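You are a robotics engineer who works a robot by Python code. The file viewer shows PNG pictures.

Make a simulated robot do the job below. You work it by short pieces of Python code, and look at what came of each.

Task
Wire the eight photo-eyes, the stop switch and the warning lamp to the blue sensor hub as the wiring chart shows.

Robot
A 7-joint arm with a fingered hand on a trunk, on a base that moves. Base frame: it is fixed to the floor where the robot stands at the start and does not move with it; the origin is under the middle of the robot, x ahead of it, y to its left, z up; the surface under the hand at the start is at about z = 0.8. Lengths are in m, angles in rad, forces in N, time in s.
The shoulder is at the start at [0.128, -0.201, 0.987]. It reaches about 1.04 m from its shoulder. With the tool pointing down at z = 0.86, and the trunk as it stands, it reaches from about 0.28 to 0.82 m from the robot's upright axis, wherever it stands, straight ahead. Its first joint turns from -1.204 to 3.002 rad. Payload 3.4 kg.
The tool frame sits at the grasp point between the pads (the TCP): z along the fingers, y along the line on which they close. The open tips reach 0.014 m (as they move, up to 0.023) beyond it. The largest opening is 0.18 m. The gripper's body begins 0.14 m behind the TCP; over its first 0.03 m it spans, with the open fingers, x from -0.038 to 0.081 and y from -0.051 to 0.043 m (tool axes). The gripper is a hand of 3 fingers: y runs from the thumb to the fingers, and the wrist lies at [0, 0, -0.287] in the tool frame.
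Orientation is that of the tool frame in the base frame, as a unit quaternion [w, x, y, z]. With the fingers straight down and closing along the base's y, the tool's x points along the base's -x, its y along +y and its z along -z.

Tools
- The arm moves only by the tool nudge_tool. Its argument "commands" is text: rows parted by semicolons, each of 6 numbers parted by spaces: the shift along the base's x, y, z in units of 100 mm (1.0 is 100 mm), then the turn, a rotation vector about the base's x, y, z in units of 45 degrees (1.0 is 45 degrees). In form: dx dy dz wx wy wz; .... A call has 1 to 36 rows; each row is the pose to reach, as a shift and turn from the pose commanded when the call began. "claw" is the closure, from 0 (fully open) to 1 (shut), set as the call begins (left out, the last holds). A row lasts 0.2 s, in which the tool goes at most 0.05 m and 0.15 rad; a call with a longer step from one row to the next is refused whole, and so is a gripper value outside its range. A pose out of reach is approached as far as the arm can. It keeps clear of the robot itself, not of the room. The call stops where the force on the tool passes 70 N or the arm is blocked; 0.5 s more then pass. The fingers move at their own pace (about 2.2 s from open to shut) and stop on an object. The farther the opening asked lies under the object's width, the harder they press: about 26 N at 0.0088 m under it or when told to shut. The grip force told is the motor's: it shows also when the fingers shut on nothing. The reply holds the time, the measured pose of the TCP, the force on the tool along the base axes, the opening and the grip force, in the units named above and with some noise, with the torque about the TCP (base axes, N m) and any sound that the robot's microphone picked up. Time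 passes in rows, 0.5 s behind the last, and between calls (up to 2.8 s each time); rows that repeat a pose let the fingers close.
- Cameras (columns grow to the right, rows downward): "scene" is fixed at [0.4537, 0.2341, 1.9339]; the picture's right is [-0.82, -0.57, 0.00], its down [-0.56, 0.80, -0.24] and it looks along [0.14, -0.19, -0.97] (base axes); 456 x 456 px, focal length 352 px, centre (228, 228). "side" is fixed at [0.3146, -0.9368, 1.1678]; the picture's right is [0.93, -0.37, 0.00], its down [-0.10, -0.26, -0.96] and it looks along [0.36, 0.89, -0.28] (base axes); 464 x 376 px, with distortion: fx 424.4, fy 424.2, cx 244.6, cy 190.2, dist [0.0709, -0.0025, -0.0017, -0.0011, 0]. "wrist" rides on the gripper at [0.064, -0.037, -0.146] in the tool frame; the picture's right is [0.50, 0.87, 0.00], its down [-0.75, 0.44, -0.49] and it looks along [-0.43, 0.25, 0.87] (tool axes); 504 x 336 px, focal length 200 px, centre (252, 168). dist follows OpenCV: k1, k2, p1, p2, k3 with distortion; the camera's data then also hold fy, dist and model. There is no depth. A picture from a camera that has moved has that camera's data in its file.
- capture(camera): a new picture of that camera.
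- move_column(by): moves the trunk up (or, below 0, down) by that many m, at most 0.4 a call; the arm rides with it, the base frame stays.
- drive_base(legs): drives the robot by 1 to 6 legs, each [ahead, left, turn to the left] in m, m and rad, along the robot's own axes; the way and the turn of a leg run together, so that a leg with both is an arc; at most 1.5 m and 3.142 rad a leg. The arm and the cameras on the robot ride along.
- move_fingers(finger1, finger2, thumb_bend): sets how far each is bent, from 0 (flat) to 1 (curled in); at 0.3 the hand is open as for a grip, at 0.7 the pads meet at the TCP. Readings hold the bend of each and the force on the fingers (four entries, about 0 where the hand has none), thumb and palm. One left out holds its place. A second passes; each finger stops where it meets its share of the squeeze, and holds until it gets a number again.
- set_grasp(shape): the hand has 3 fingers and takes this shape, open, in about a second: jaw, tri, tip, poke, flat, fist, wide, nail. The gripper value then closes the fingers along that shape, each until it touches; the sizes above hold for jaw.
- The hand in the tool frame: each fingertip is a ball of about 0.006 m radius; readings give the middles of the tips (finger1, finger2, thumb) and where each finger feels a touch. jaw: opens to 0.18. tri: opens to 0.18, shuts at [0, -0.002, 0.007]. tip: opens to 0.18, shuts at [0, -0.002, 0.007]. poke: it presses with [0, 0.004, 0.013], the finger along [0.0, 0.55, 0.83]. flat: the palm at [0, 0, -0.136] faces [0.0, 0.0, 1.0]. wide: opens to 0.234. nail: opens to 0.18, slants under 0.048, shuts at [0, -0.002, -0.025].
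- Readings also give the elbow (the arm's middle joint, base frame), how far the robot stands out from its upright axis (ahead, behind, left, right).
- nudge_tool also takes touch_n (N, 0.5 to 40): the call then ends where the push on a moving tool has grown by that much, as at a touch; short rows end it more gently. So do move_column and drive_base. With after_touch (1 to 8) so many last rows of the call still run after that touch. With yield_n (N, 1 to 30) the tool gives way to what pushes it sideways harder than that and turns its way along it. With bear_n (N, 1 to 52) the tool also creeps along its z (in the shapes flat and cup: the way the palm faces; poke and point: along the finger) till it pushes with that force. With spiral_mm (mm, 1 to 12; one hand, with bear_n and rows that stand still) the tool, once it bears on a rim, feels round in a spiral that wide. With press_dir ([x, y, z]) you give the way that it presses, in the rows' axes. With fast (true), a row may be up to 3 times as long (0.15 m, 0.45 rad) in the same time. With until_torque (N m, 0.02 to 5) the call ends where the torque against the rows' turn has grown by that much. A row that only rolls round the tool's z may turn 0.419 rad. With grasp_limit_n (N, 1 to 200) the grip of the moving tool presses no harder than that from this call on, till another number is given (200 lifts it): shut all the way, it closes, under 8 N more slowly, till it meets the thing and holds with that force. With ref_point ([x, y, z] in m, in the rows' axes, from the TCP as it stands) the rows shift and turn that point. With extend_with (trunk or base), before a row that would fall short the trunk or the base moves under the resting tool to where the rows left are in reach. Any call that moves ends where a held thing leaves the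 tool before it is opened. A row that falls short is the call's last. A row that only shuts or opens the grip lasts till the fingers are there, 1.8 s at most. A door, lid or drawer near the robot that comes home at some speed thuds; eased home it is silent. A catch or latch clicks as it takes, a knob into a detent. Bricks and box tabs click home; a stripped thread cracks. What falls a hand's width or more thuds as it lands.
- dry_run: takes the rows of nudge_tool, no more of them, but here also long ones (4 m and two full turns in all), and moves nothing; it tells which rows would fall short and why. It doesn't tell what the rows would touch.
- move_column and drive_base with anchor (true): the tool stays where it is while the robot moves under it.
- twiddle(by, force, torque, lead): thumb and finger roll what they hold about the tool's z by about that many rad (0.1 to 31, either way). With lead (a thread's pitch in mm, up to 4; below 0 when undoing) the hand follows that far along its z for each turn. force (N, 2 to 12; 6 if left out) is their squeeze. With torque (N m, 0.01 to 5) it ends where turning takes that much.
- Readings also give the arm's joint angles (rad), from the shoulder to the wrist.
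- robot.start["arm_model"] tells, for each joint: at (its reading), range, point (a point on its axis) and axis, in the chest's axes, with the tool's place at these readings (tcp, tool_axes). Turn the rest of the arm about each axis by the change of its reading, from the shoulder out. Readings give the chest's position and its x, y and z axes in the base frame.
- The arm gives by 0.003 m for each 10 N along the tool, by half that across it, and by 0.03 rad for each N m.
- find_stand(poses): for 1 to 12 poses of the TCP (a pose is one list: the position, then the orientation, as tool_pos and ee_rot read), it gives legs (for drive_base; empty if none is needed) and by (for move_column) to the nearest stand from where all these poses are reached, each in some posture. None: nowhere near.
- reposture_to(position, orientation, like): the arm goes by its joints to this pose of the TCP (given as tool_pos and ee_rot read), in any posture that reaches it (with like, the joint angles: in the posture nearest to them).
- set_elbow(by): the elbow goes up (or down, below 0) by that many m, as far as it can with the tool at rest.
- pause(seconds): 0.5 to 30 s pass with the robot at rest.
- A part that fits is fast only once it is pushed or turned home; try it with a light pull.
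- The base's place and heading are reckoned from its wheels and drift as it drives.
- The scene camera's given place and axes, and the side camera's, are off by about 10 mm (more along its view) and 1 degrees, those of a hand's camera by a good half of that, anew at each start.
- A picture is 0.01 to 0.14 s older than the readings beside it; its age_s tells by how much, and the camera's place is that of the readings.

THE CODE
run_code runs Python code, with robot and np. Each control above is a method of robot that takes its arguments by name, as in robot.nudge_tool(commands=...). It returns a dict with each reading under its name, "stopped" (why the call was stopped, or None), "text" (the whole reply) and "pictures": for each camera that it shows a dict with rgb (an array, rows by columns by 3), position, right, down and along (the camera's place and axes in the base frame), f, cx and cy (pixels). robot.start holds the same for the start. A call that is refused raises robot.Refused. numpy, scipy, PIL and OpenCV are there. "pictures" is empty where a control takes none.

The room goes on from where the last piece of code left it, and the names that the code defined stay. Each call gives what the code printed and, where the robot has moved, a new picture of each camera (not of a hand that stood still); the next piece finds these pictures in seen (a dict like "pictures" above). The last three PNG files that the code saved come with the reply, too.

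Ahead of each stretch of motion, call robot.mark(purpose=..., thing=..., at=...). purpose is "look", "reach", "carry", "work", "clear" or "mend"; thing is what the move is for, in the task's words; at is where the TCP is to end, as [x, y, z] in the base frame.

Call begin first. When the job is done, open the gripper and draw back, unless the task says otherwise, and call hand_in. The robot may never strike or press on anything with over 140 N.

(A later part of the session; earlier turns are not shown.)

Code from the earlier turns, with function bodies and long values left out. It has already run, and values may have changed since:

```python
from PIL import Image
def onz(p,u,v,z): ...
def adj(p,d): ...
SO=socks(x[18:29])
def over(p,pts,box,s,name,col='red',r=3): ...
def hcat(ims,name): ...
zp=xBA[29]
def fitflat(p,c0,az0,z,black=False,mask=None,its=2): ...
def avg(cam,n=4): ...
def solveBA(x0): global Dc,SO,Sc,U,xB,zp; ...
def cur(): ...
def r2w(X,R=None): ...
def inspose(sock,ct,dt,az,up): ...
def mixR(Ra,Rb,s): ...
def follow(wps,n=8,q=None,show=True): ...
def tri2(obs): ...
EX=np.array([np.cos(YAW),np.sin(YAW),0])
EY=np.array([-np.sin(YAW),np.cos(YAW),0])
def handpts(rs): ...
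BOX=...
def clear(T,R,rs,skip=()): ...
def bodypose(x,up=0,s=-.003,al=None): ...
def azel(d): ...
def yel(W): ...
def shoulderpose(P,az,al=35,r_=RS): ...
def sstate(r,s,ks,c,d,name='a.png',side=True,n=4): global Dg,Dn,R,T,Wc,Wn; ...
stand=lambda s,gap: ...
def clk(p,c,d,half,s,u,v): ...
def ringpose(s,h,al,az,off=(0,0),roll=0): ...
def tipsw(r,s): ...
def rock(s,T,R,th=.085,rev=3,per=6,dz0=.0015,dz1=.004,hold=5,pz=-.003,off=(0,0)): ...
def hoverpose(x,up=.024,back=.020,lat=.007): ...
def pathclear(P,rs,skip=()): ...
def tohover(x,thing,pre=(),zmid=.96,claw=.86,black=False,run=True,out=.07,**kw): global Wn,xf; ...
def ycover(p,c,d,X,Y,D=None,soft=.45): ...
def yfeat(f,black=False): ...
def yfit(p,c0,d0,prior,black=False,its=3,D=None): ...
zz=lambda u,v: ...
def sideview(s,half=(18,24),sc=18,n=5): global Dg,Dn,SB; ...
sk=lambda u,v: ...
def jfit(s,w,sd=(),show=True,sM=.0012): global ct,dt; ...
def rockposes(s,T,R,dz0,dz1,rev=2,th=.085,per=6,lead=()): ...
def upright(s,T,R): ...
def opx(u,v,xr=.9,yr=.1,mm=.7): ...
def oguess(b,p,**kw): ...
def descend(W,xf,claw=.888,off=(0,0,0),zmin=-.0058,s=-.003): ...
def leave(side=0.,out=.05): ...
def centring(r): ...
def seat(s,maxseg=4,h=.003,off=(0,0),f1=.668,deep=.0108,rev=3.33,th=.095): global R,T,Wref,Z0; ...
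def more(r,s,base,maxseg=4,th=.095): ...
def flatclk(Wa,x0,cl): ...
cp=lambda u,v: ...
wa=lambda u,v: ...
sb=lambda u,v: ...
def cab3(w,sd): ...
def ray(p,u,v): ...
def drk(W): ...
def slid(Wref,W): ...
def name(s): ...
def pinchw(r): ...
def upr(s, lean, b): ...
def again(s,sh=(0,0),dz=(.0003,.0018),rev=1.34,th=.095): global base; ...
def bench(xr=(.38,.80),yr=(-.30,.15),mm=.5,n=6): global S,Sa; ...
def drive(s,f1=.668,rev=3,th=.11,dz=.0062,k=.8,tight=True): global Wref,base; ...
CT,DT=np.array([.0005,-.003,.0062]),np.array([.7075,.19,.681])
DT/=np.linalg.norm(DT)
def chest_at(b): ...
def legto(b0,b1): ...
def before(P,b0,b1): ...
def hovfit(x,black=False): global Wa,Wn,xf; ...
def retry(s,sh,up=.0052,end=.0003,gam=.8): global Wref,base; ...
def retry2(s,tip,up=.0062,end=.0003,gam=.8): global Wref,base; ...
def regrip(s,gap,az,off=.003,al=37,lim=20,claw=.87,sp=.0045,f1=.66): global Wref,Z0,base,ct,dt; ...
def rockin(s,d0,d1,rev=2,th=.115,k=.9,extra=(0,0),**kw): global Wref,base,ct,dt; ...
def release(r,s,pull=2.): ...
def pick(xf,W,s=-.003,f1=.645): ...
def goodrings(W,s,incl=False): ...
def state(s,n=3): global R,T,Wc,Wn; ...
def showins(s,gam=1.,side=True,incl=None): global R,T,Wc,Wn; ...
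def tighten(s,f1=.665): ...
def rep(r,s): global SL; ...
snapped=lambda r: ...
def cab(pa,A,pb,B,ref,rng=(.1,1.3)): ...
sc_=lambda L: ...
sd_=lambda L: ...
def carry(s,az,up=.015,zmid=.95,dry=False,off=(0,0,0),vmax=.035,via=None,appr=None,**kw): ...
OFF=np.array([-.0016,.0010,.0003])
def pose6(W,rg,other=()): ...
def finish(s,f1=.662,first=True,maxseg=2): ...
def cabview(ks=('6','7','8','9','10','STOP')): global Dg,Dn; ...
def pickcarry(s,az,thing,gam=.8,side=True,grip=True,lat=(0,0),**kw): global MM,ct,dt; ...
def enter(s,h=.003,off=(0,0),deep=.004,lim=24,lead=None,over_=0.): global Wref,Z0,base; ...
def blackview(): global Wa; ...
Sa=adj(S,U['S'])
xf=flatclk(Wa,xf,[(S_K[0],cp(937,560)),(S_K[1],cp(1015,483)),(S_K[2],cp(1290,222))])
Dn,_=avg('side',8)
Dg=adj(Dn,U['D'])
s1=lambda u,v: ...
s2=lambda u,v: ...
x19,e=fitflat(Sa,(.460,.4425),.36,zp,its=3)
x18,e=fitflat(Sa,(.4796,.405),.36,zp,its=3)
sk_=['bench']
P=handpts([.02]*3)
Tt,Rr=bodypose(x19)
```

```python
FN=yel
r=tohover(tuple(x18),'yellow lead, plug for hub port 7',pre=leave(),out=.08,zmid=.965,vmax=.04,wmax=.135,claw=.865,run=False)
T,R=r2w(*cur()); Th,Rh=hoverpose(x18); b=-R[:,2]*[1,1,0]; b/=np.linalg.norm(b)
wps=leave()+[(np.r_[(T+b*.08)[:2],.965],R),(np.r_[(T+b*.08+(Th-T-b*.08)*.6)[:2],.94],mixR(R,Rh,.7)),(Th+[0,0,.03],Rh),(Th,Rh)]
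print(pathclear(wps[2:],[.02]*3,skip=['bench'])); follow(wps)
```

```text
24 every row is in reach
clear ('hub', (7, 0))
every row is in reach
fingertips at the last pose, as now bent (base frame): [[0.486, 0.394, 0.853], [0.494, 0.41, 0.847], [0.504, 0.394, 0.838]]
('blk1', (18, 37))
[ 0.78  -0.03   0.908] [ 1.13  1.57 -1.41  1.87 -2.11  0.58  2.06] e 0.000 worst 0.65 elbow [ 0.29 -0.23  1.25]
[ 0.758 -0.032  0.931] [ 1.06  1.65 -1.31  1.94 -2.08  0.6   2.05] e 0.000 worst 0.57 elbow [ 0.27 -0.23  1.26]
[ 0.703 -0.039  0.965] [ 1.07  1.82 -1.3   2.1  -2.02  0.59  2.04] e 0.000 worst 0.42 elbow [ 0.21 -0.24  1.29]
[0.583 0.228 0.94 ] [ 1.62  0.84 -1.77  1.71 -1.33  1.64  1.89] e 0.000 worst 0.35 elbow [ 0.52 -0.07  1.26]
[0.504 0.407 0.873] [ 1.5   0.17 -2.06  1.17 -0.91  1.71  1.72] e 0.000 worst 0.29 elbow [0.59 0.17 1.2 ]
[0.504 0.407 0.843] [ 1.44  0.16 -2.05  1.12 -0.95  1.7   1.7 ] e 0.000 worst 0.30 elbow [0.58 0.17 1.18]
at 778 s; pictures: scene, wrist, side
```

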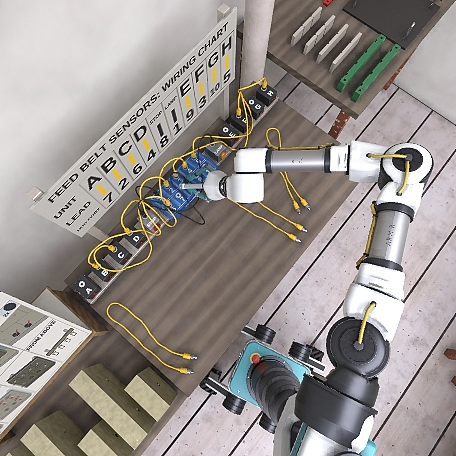

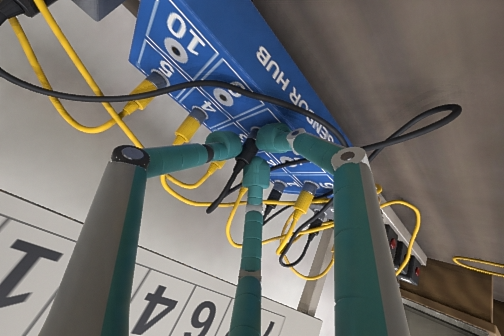

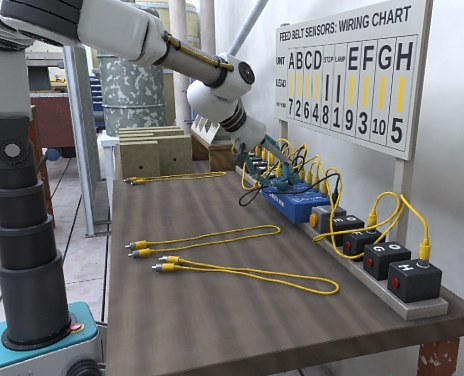

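```python
xh=x18-[0,0,.06]
r=tohover(tuple(xh),'yellow lead, plug for hub port 7',pre=leave(),out=.08,zmid=.965,vmax=.04,wmax=.135,claw=.865); print(r['fingertips'])
S,_=avg('scene',6); Sa=adj(S,U['S']); cabview(('7','9','10','A'))
```

```text
24 every row is in reach
clear ('hub', (7, 0))
rows 24 miss mm [-2.7  1.3  2.1] deg [ 0.2 -0.2  0.3]
t=783.2; stopped=None; force=[0.1, -0.3, -0.3]; joint angles=[1.309, 0.236, -1.796, 1.161, -1.134, 1.791, 1.826]
plug [0.4803 0.4039 0.3653] moved mm [ 0.8 -0.9] deg 3.3 e [np.float64(0.98), np.float64(0.98), np.float64(0.98)]
[[0.0168, 0.0091, 0.0081], [-0.0157, 0.0103, 0.0072], [-0.0005, -0.018, 0.0064]]
at 783 s; pictures: scene, wrist, side, a.png, b.png
```

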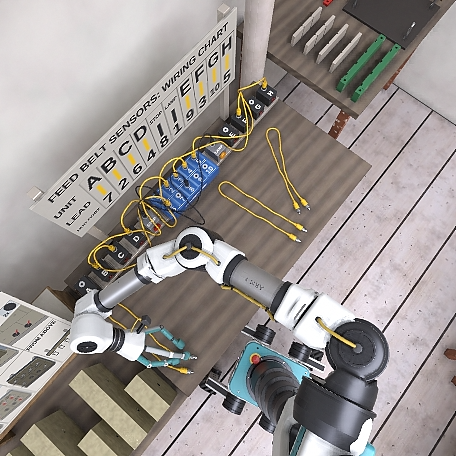

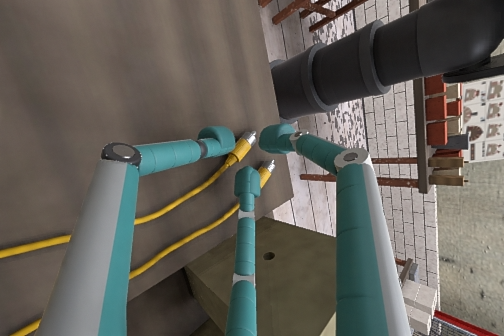

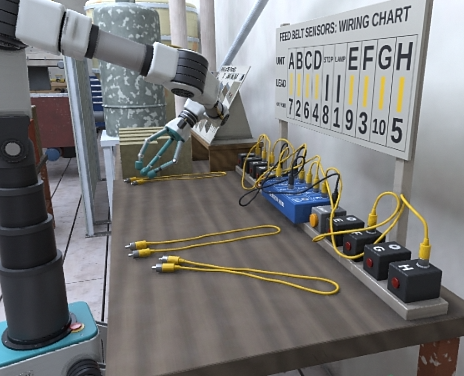

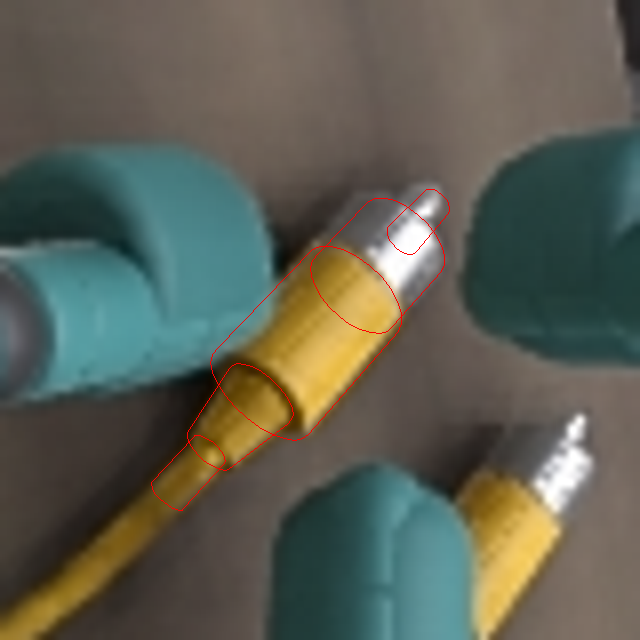

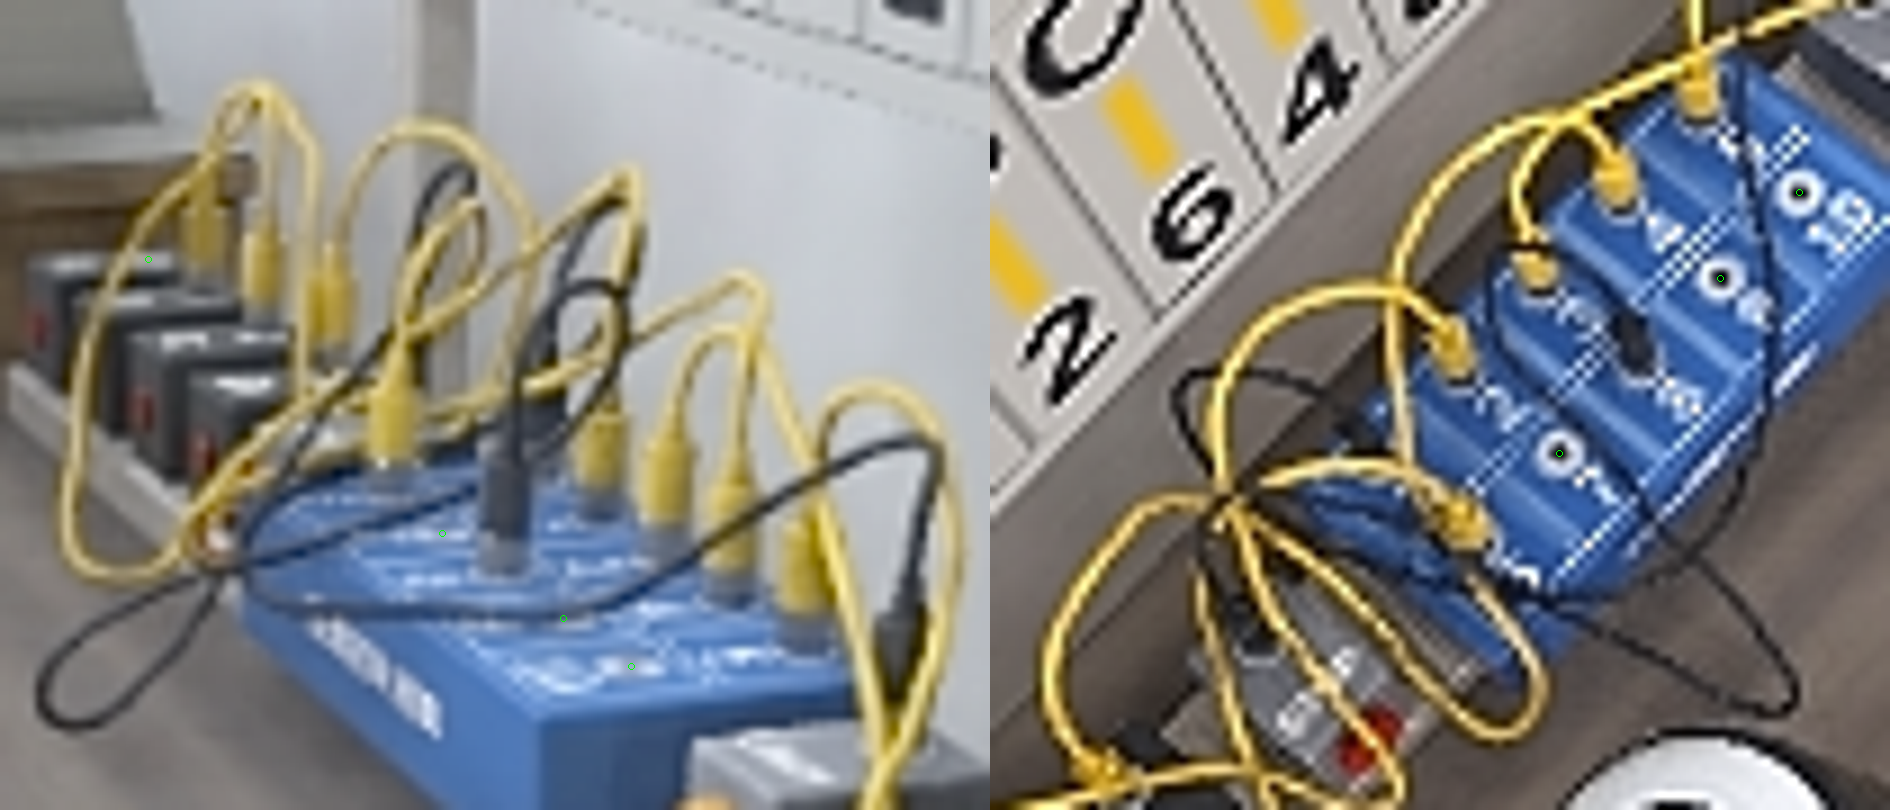

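```python
xf[2]-=.04
r=pickcarry('7',-.3,'yellow lead to hub port 7',gam=.8,zmid=.95,lat=(0,.002),appr=[np.array([-.04,.006,.02])]); bench((.38,.95),(-.15,.52),.7); Image.open('a.png').save('b.png'); showins('7',.7)
```

```text
end - plan mm [ 1.2 -0.9  0.6] rows 11  [-0.1, 0.5, 1.4] [0.0, 0.0, 0.0, 0.0, 0.7, 0.1]
tips apart 22.5 touches apart 15.2 psi [20. -9.]
[0.1, 7.5, 0.0, 0.0, 7.6, 0.1] [[-0.0037, 0.0078, 0.0053], [0.0005, -0.0142, 0.0076]] [-0.6, 0.4, -0.1]
clear ('plug6', (18, 23))
20 every row is in reach
rows 20 miss mm [-2.3 -0.7 -0.9] deg [0.2 0.3 0.2]
t=791.6; stopped=None; force=[0.3, -0.5, 0.3]; finger forces=[0.0, 7.3, 0.0, 0.0, 7.5, 0.1]; fingertips=[[0.0176, 0.0092, 0.0082], [-0.0035, 0.0084, 0.0038], [0.0005, -0.0142, 0.0076]]
tips apart 23.3 touches apart 15.2 psi [ 41. -17.]
pose6 mm [-1.   1.4 -0.1] deg [ 0.05 -0.    0.  ] rms 0.30
rings ['7', '9']
pose6 mm [-1.   1.4 -0.1] deg [ 0.05 -0.    0.  ] rms 0.30
rings ['7', '9']
at 792 s; pictures: scene, wrist, side, b.png, a.png
```

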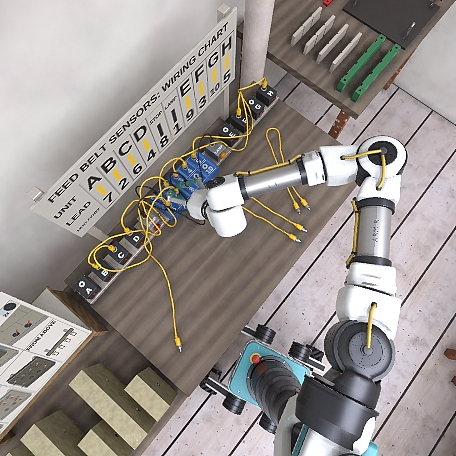

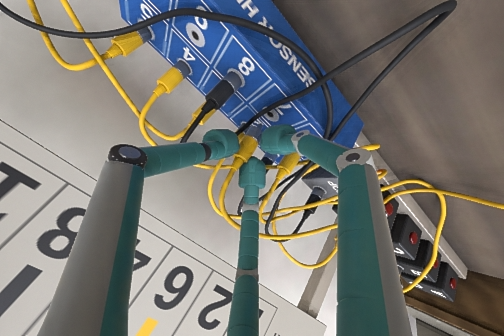

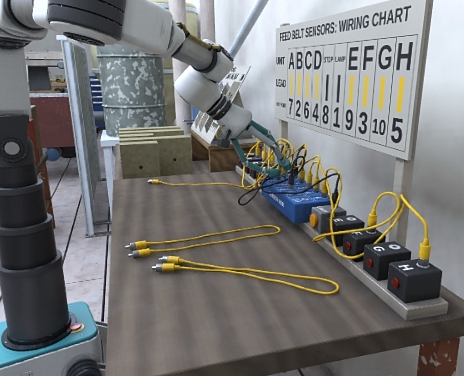

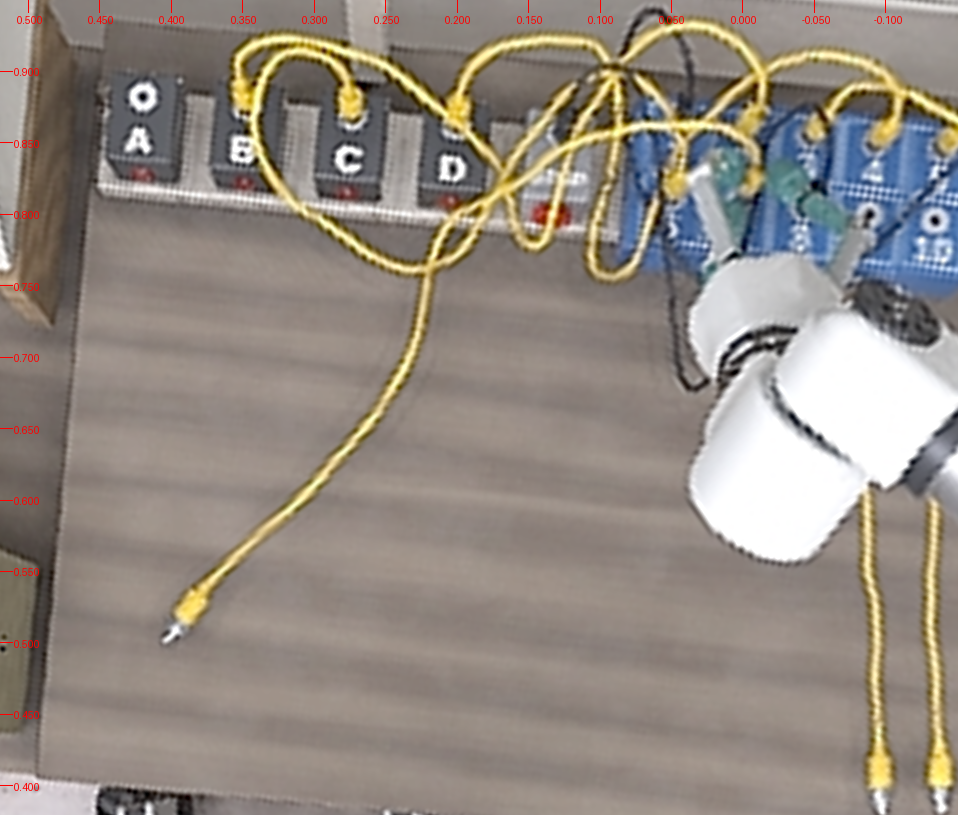

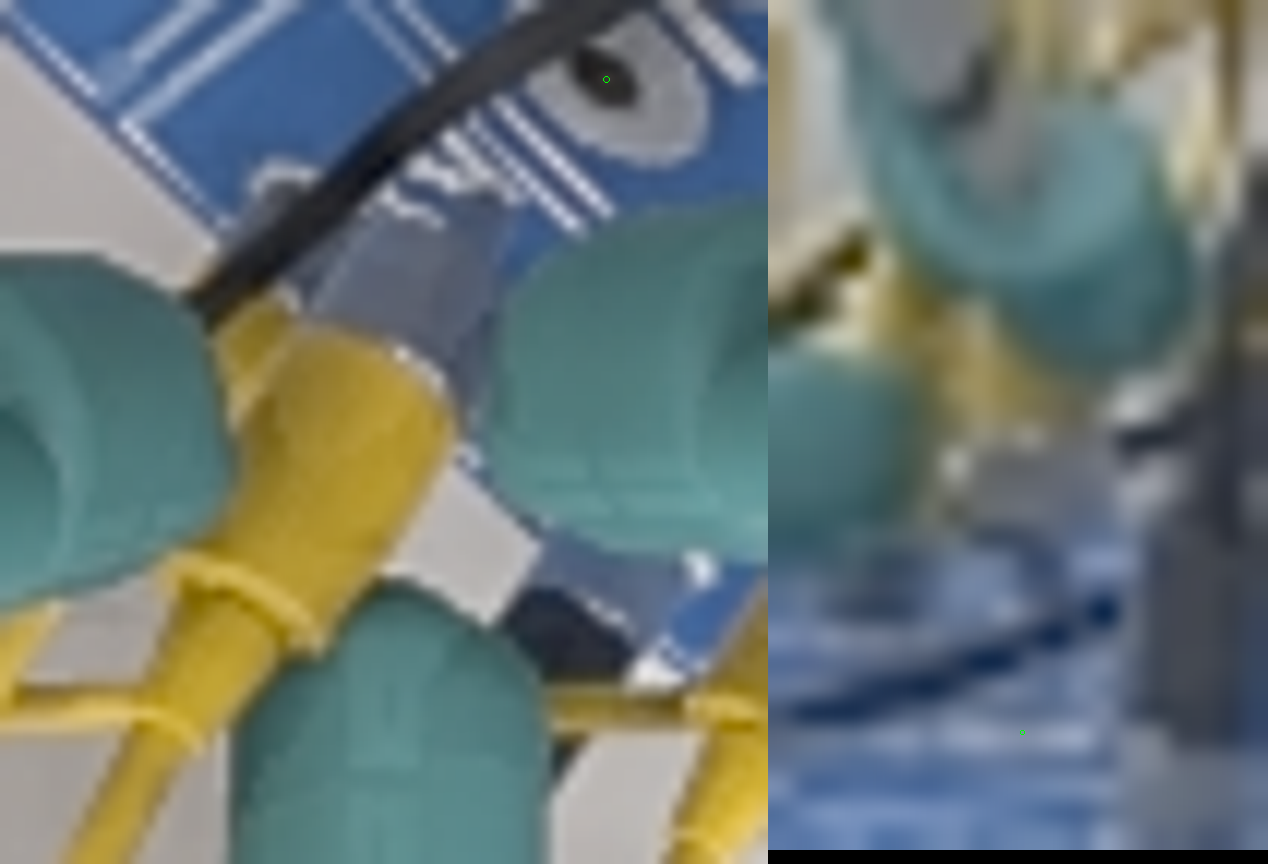

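```python
jfit('7',[(170,730),(245,607),(475,216),(374,376)],[(.010,(1030,432))],show=True); centring(r)
```

```text
res [ 1.  -1.6 -1.5  1.6 -0.2 -0.5  1.   0.2  0.9 -1.4 -0.4  0.3 -0.1] sd tilt 1.3
ct [ 0.0022 -0.0035  0.0102] dt [0.6988 0.1056 0.7074] alpha 45 pinch at s -6.6 tip [ 1.5 -2.2 13.6] top leans [-1.6  4.6]
axis beyond the tips line mm 0.5 finger1 gap mm 4.5
at 792 s; pictures: a.png
```

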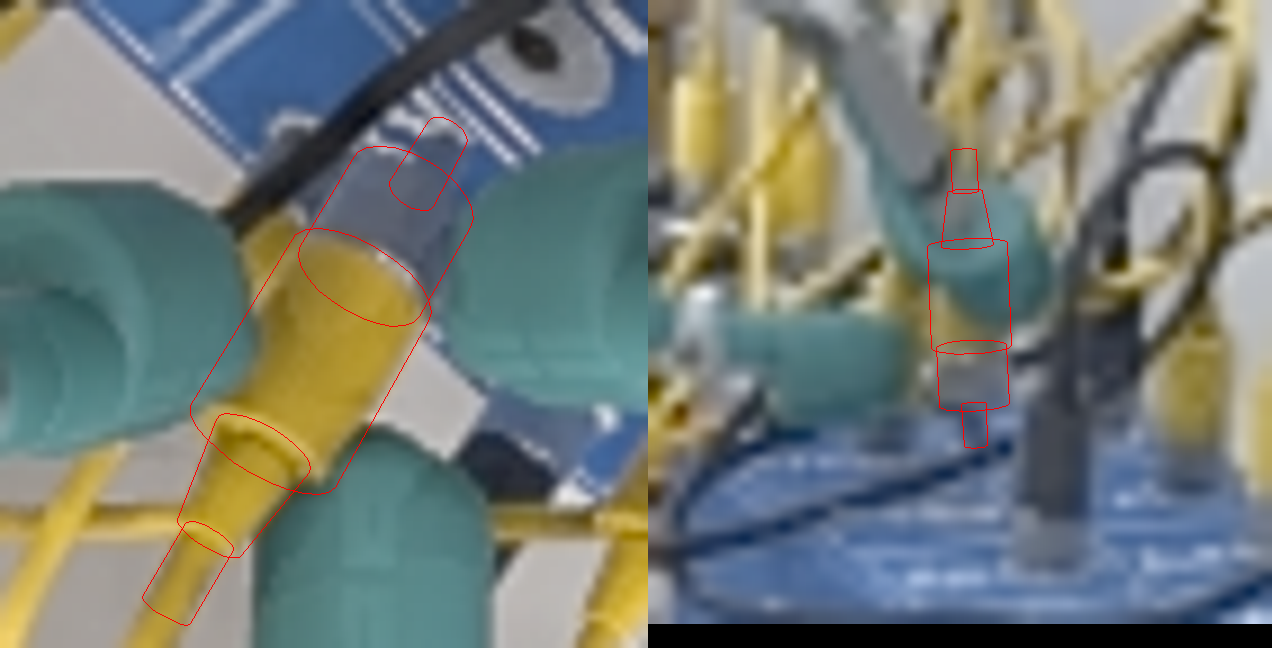

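```python
r=enter('7',off=(-.0009,0)); showins('7',.7); tipsw(r,'7'); print(clear(T,R,[.016,.012,.012],skip=['hub'])[:2])
```

```text
t 793.7  z -2.5 F [-0.41, -0.8, 2.86] ff [0.0, 7.5, 8.6] slid [-0.1  0.4] HEARD None
tips apart 23.3 touches apart 15.3 psi [ 37. -20.]
pose6 mm [-1.   0.6  0.2] deg [ 0.08 -0.   -0.01] rms 0.16
rings ['9', '10']
 tips [array([-13.1,  11.9,  17.6]), array([-1.3, 13.8, 35.5]), array([ 0.1, -9.2, 32.4])]
 touch [None, array([ 0.1,  9.7, 35.4]), array([-0.1, -5.4, 33.3])]
[('plug6', (14, 24)), ('plug8', (14, 48))]
at 794 s; pictures: scene, wrist, side, a.png
```

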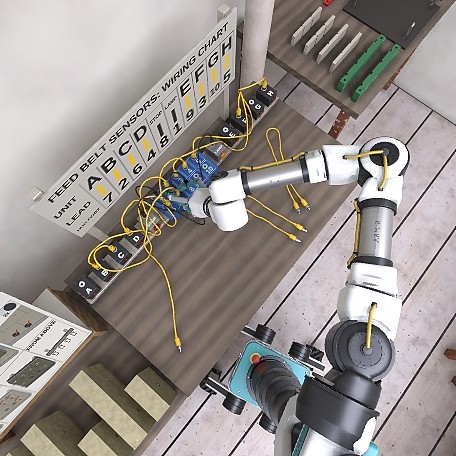

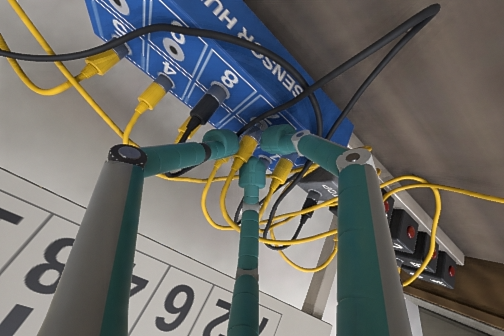

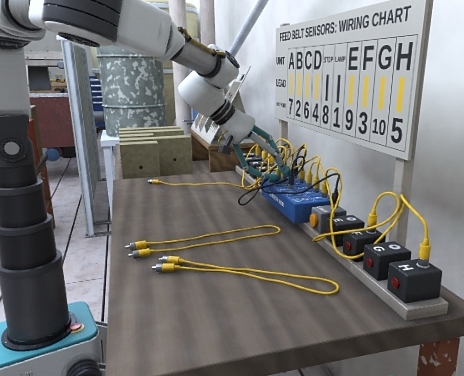

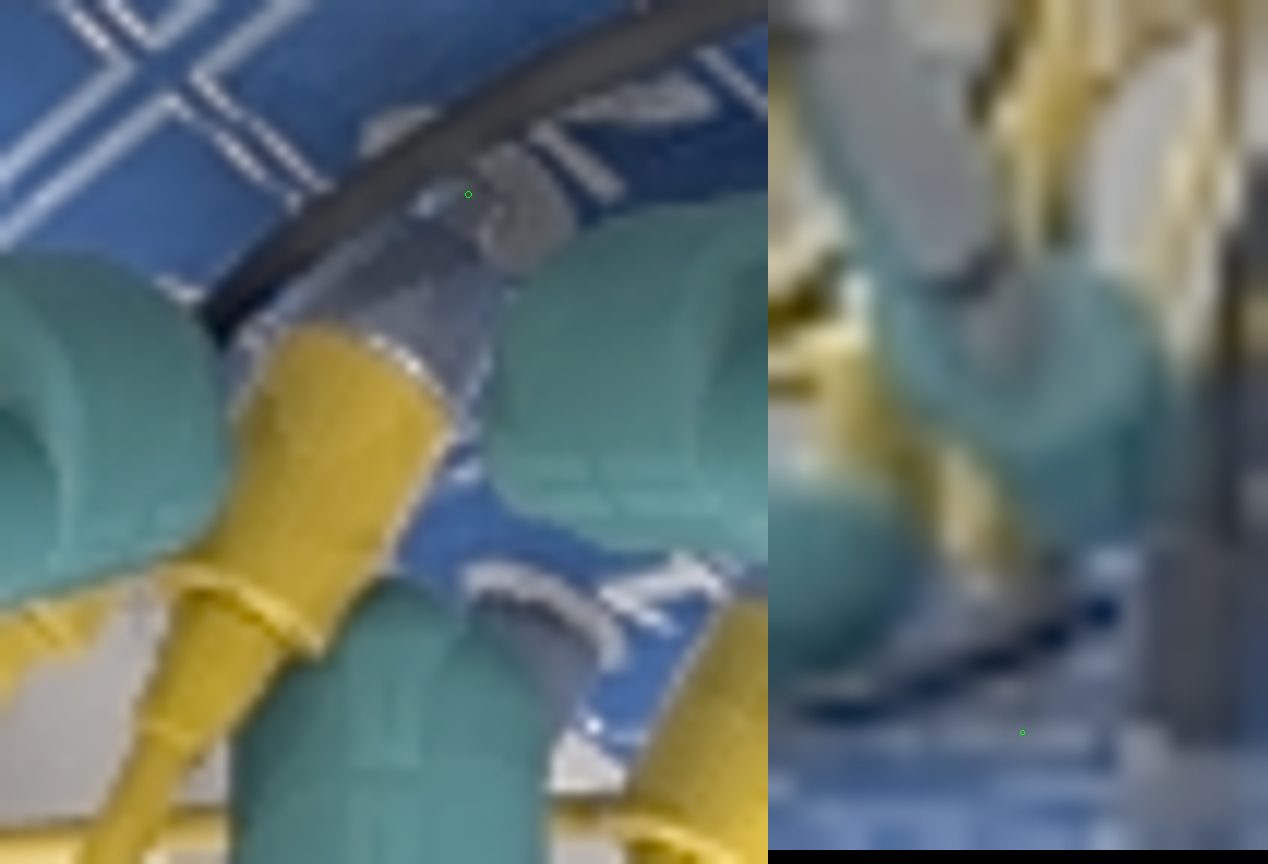

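```python
r=finish('7')
if r and snapped(r): r=release(r,'7'); bench((.38,.95),(-.15,.52),.7)
```

```text
t 795.9  z -4.3 F [0.01, -1.31, 4.31] ff [0.0, 7.6, 8.5] slid [-0.2 -0. ] HEARD None
tips apart 23.3 touches apart 14.4 psi [ 36. -14.]
pose6 mm [-0.9  0.9  0.6] deg [ 0.07 -0.   -0.02] rms 0.08
pinch [-0.3  1.4 32. ] f1 tip [-13.5  11.2  15.6] rings ['9', '10']
gain 2.0
tips apart 21.7 touches apart 14.8 psi [ 52. -10.]
force=[-0.8, 0.7, 3.8]; finger forces=[0.3, 10.3, 0.0, 0.1, 11.5, 0.0]; fingertips=[[0.0135, 0.0075, 0.0087], [0.0008, 0.01, 0.003], [0.0001, -0.0115, 0.006]]
pose6 mm [-0.7  1.9  0.9] deg [ 0.08 -0.01 -0.02] rms 0.05
pinch [-1.7  3.2 30.9] f1 tip [-9.9 10.7 18.3] rings ['9', '10']
t 801.0  z -9.1 F [-0.13, -0.93, 8.28] ff [0.5, 10.8, 12.2] slid [-1.3  0.4] HEARD snap
tips apart 20.7 touches apart 15.7 psi [ 51. -14.]
pose6 mm [-1.3  2.8  1.3] deg [ 0.05  0.   -0.04] rms 0.28
pinch [-0.6  1.5 26.4] f1 tip [-8.7  8.9 14. ] rings ['9', '10']
pull: F [-0.1, 0.32, -6.26] rose 3.5 HEARD None None [0.6, 10.4, 0.0, 0.0, 10.1, 0.0]
at 802 s; pictures: scene, wrist, side, a.png
```

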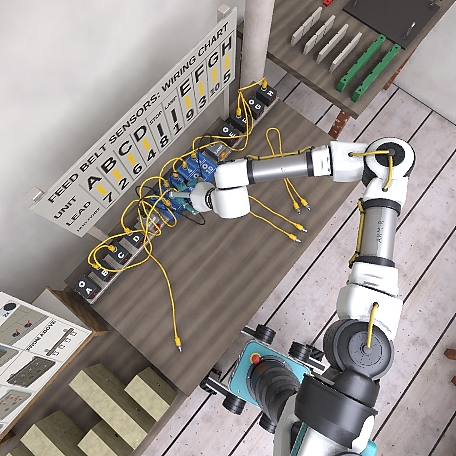

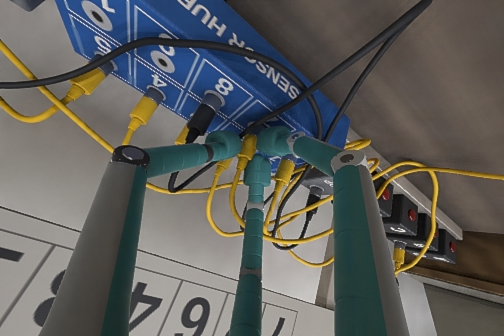

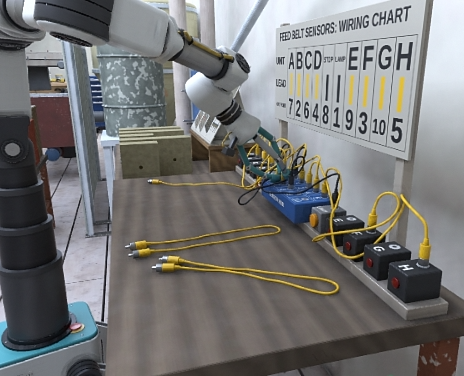

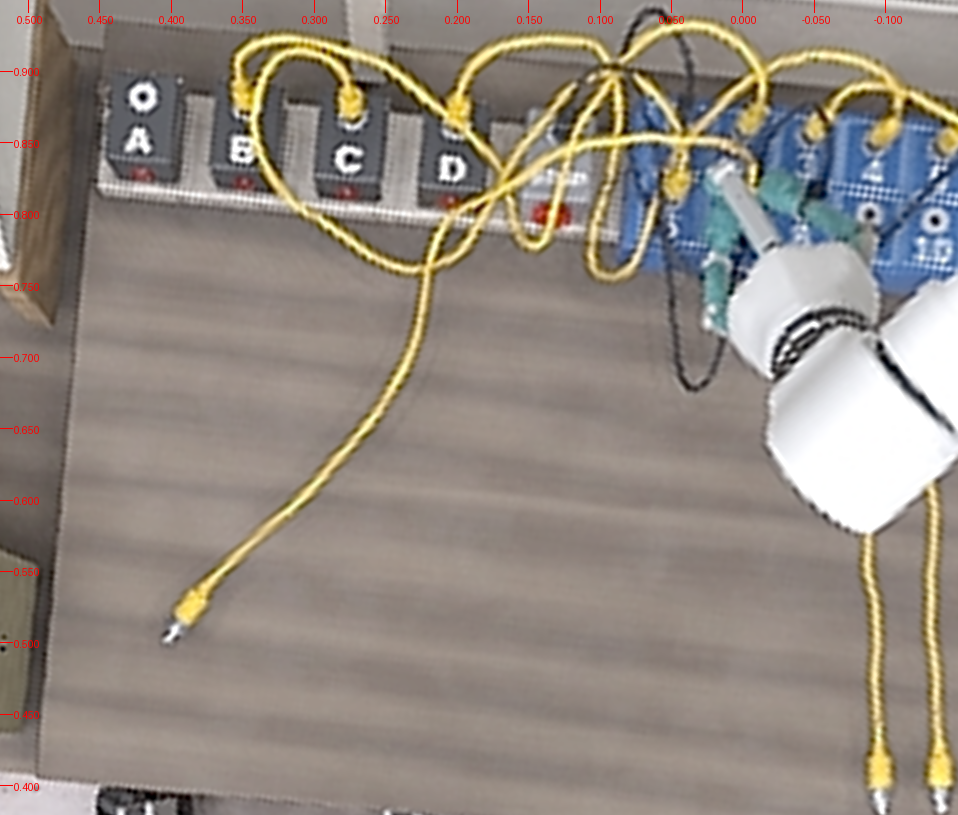

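```python
x,e=fitflat(Sa,(.525,.387),-.65,zp,its=3); print(x,e,clear(*bodypose(x),[.02]*3,skip=['bench'])[:2])
r=tohover(tuple(x),'yellow lead, plug for photo-eye A',pre=leave(),out=.08,zmid=.97,vmax=.04,wmax=.135,claw=.87); print(r['fingertips'])
```

```text
[ 0.5251  0.3865 -0.6139] 1.289022772769067 [('blk1', (104, 22)), ('plugC', (117, 73))]
22 every row is in reach
clear ('plug8', (0, 47))
rows 22 miss mm [-2.5  0.8  4.7] deg [0.3 0.1 0.3]
t=807.0; stopped=None; force=[0.3, -0.2, -0.4]; joint angles=[1.288, 0.75, -1.801, 1.501, -0.897, 1.26, 2.281]
plug [ 0.526   0.3871 -0.6525] moved mm [1.  0.6] deg -2.2 e [np.float64(0.94), np.float64(0.94), np.float64(0.94)]
[[0.0156, 0.0085, 0.0079], [-0.0152, 0.0096, 0.0073], [0.0005, -0.0179, 0.0076]]
at 807 s; pictures: scene, wrist, side, a.png
```

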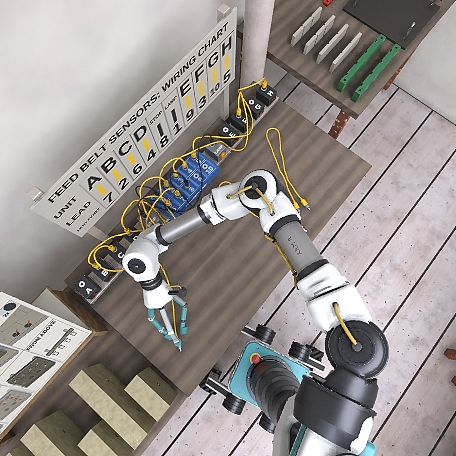

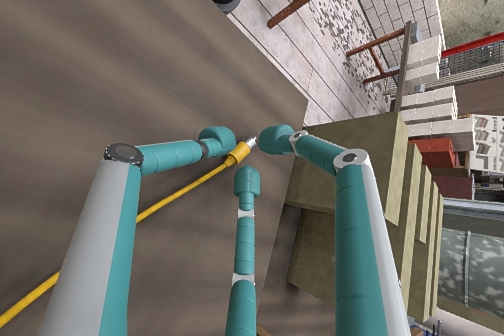

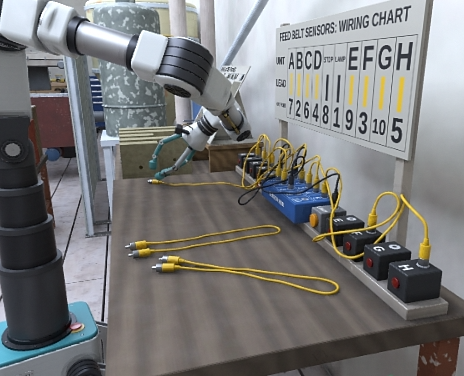

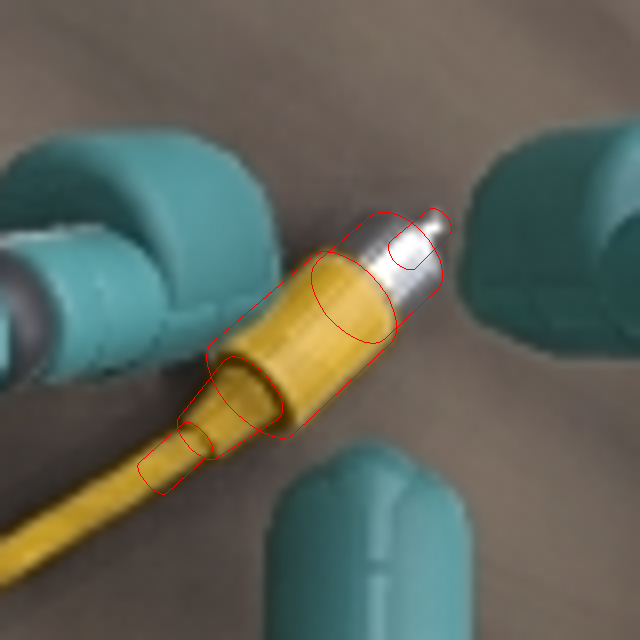

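```python
r=pickcarry('A',.08,'yellow lead to photo-eye A',gam=.8,zmid=.945)
```

```text
end - plan mm [ 0.3 -0.4  1.4] rows 12  [1.1, -0.1, -0.1] [0.0, 0.1, 0.0, 0.1, 0.0, 0.0]
down more [0.0, 0.0, 0.0, 0.0, 0.4, 0.0] [0.1, -0.1, -0.2]
tips apart 22.5 touches apart 13.6 psi [ 32. -11.]
[0.1, 8.0, 0.0, 0.0, 8.1, 0.1] [[-0.0038, 0.0079, 0.0037], [0.0006, -0.014, 0.0064]] [-0.5, -0.1, 1.2]
clear ('bench', (23, 44))
19 every row is in reach
rows 19 miss mm [-1.6 -0.6  0.5] deg [-0.  -0.2 -0.4]
t=815.8; stopped=None; force=[0.5, -0.3, -0.5]; finger forces=[0.0, 7.9, 0.0, 0.0, 8.1, 0.0]; fingertips=[[0.0172, 0.0099, 0.0072], [-0.0038, 0.0079, 0.0037], [0.0006, -0.014, 0.0064]]
tips apart 22.5 touches apart 15.4 psi [45. -3.]
pose6 mm [-0.7  0.6  0.8] deg [ 0.08 -0.01 -0.04] rms 0.10
rings ['A']
at 816 s; pictures: scene, wrist, side, a.png
```

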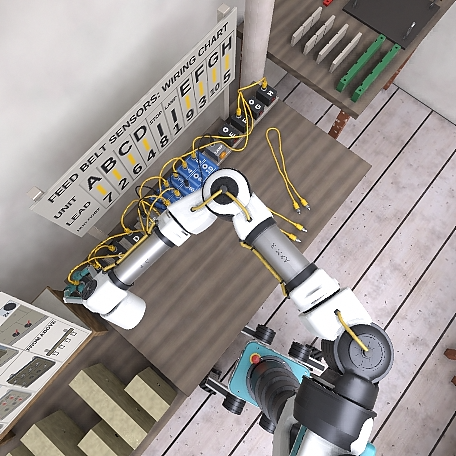

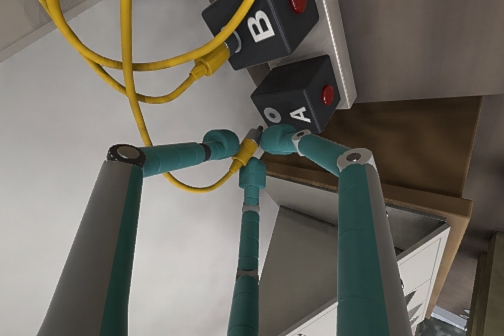

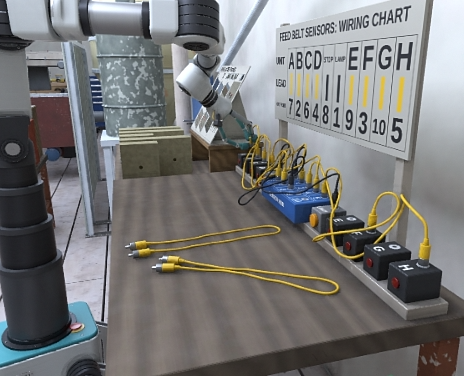

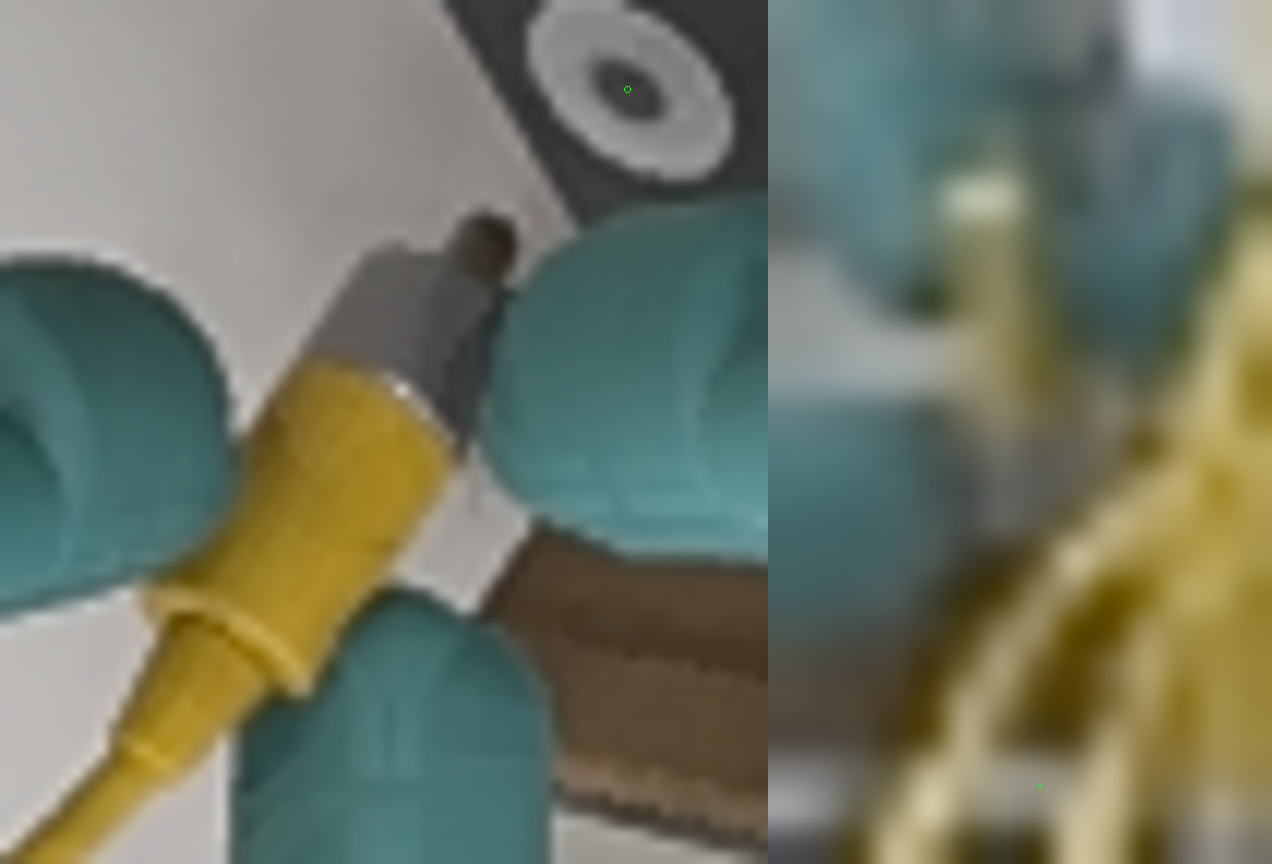

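```python
jfit('A',[(144,758),(226,643),(484,244),(380,410)],[],show=True); centring(r)
```

```text
res [ 1.2 -0.7 -1.2  0.8  0.6  0.1 -0.6 -0.2 -0.2  0.2  0. ] sd tilt 1.6
ct [ 0.0004 -0.0032  0.0083] dt [0.7379 0.1461 0.6589] alpha 49 pinch at s -4.1 tip [ 1.4 -1.4 15.6] top leans [0.6 3.2]
axis beyond the tips line mm 1.1 finger1 gap mm 3.9
at 816 s; pictures: a.png
```

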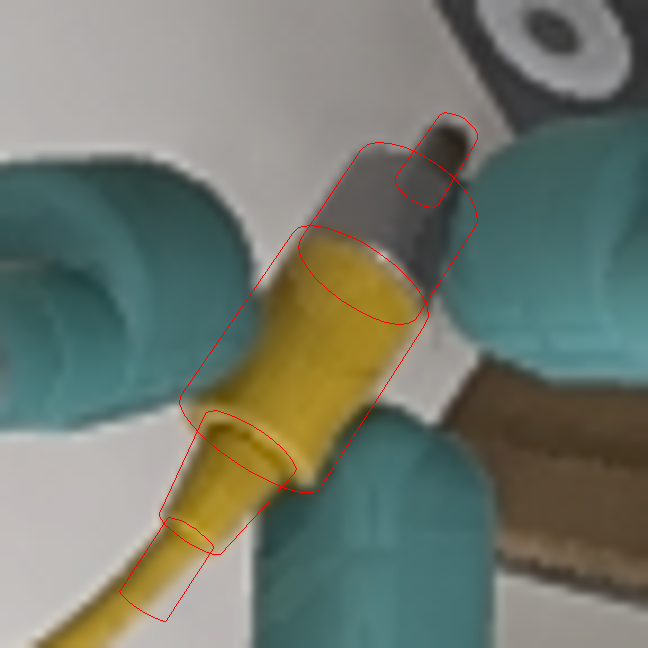

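```python
r=enter('A',off=(-.0008,-.0002)); showins('A',.7); tipsw(r,'A')
```

```text
t 818.0  z -2.2 F [-0.01, -0.31, 2.75] ff [0.1, 8.4, 8.3] slid [-1.  -0.3] HEARD None
tips apart 22.5 touches apart 13.1 psi [47. -7.]
pose6 mm [-1.6  1.   0.3] deg [ 0.09  0.   -0.04] 
rings []
 tips [array([-17.1,   6.6,  13.8]), array([-6.9, 11.8, 31.9]), array([ 1.5, -9. , 29.9])]
 touch [None, array([-3.5,  8.9, 31.8]), array([ 0.4, -3.6, 31.5])]
at 818 s; pictures: scene, wrist, side, a.png
```

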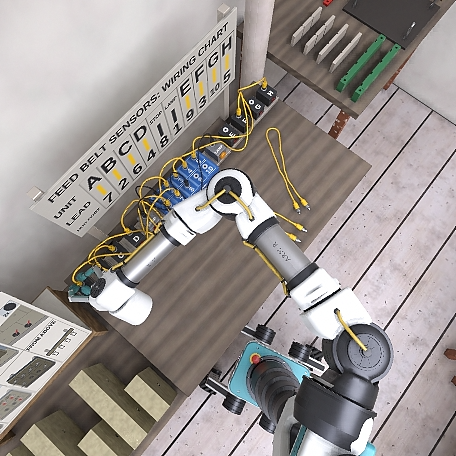

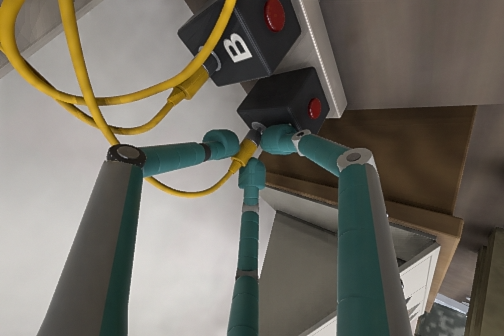

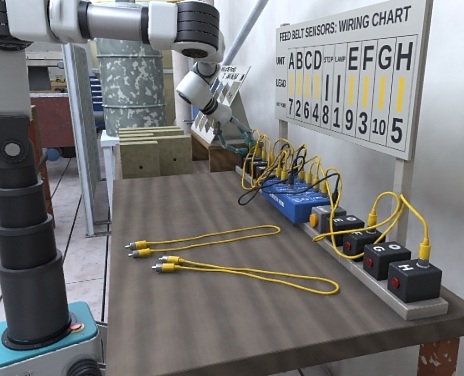

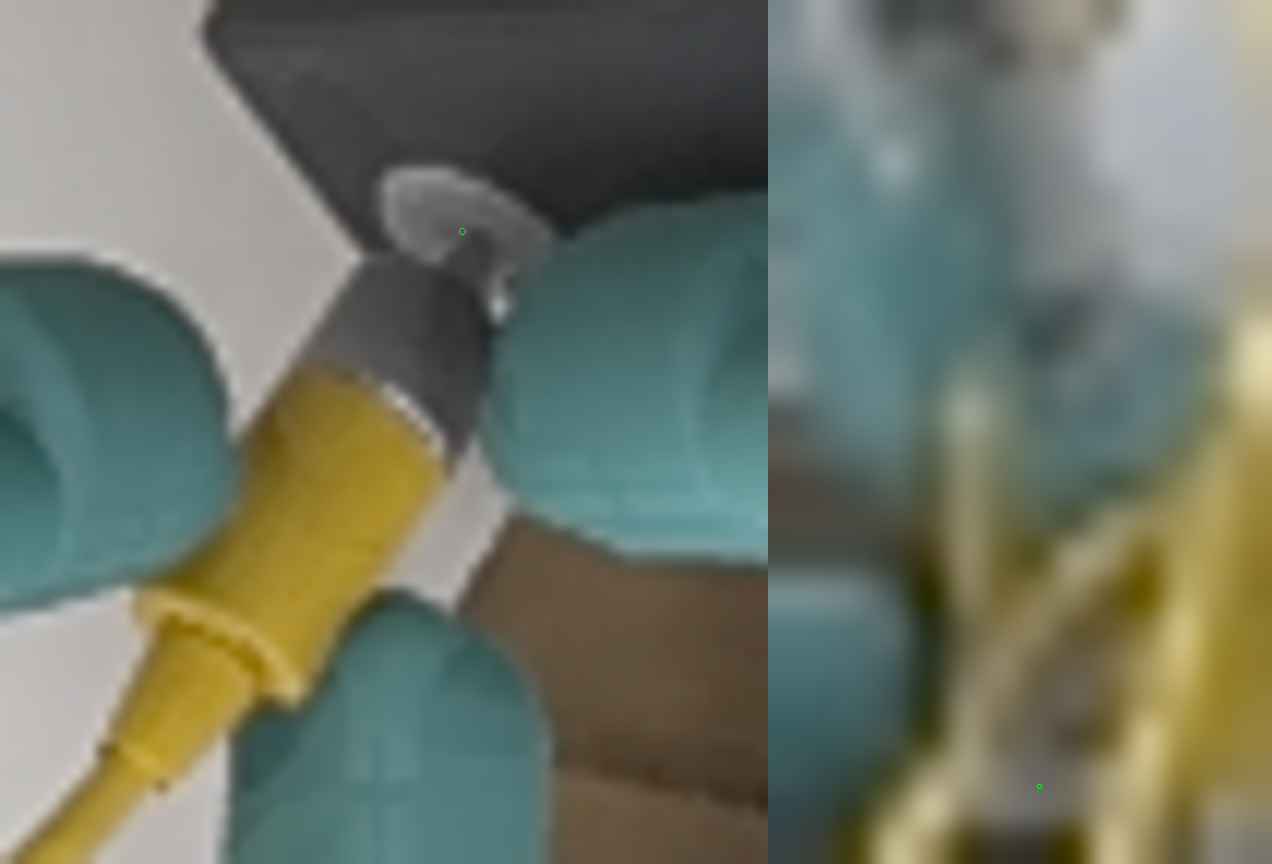

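```python
OFF0=OFF.copy(); OFF=np.array([-.0006,-.0003,.0006]); m=state('A')
r=finish('A')
if r and snapped(r): r=release(r,'A'); bench((.36,.95),(-.52,.15),.7)
OFF=OFF0
```

```text
pose6 mm [-0.6 -0.3  0.6] deg [ 0.09  0.   -0.04] 
pinch [-0.5  1.4 31.9] f1 tip [-16.1   5.3  14.1] rings []
t 820.3  z -4.0 F [-0.14, -0.95, 3.15] ff [0.0, 8.2, 8.7] slid [-0.5 -0.2] HEARD None
tips apart 22.8 touches apart 14.6 psi [23. -6.]
pose6 mm [-0.6 -0.3  0.6] deg [ 0.09  0.   -0.04] 
pinch [ 0.8 -1.5 28.6] f1 tip [-14.9   3.   11.2] rings []
gain 2.6
tips apart 20.5 touches apart 15.2 psi [ 53. -19.]
force=[-0.3, -0.7, 4.5]; finger forces=[1.1, 10.5, 0.0, 0.0, 11.5, 0.0]; fingertips=[[0.0139, 0.0076, 0.0082], [-0.0009, 0.0094, 0.0034], [0.0002, -0.011, 0.0056]]
pose6 mm [-0.6 -0.3  0.6] deg [ 0.09  0.   -0.04] 
pinch [-2.2 -0.2 29.8] f1 tip [-12.    3.1  15.1] rings []
t 825.3  z -7.1 F [-0.24, -0.74, 6.42] ff [0.4, 10.4, 11.7] slid [-1.6 -0.6] HEARD None
tips apart 22.3 touches apart 15.0 psi [ 32. -15.]
pose6 mm [-0.6 -0.3  0.6] deg [ 0.09  0.   -0.04] 
pinch [-0.8  0.7 24.7] f1 tip [-12.7   2.8  11.7] rings []
t 827.9  z -9.8 F [-0.52, -1.33, 7.9] ff [0.5, 10.6, 11.9] slid [-1.   0.4] HEARD snap
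tips apart 20.9 touches apart 13.3 psi [ 24. -15.]
pose6 mm [-0.6 -0.3  0.6] deg [ 0.09  0.   -0.04] 
pinch [ 0.9 -1.  22.4] f1 tip [-11.    2.2   9.1] rings []
pull: F [0.32, -0.34, -4.35] rose 0.1 HEARD None None [0.3, 10.1, 0.0, 0.0, 10.5, 0.1]
at 829 s; pictures: scene, wrist, side, a.png
```

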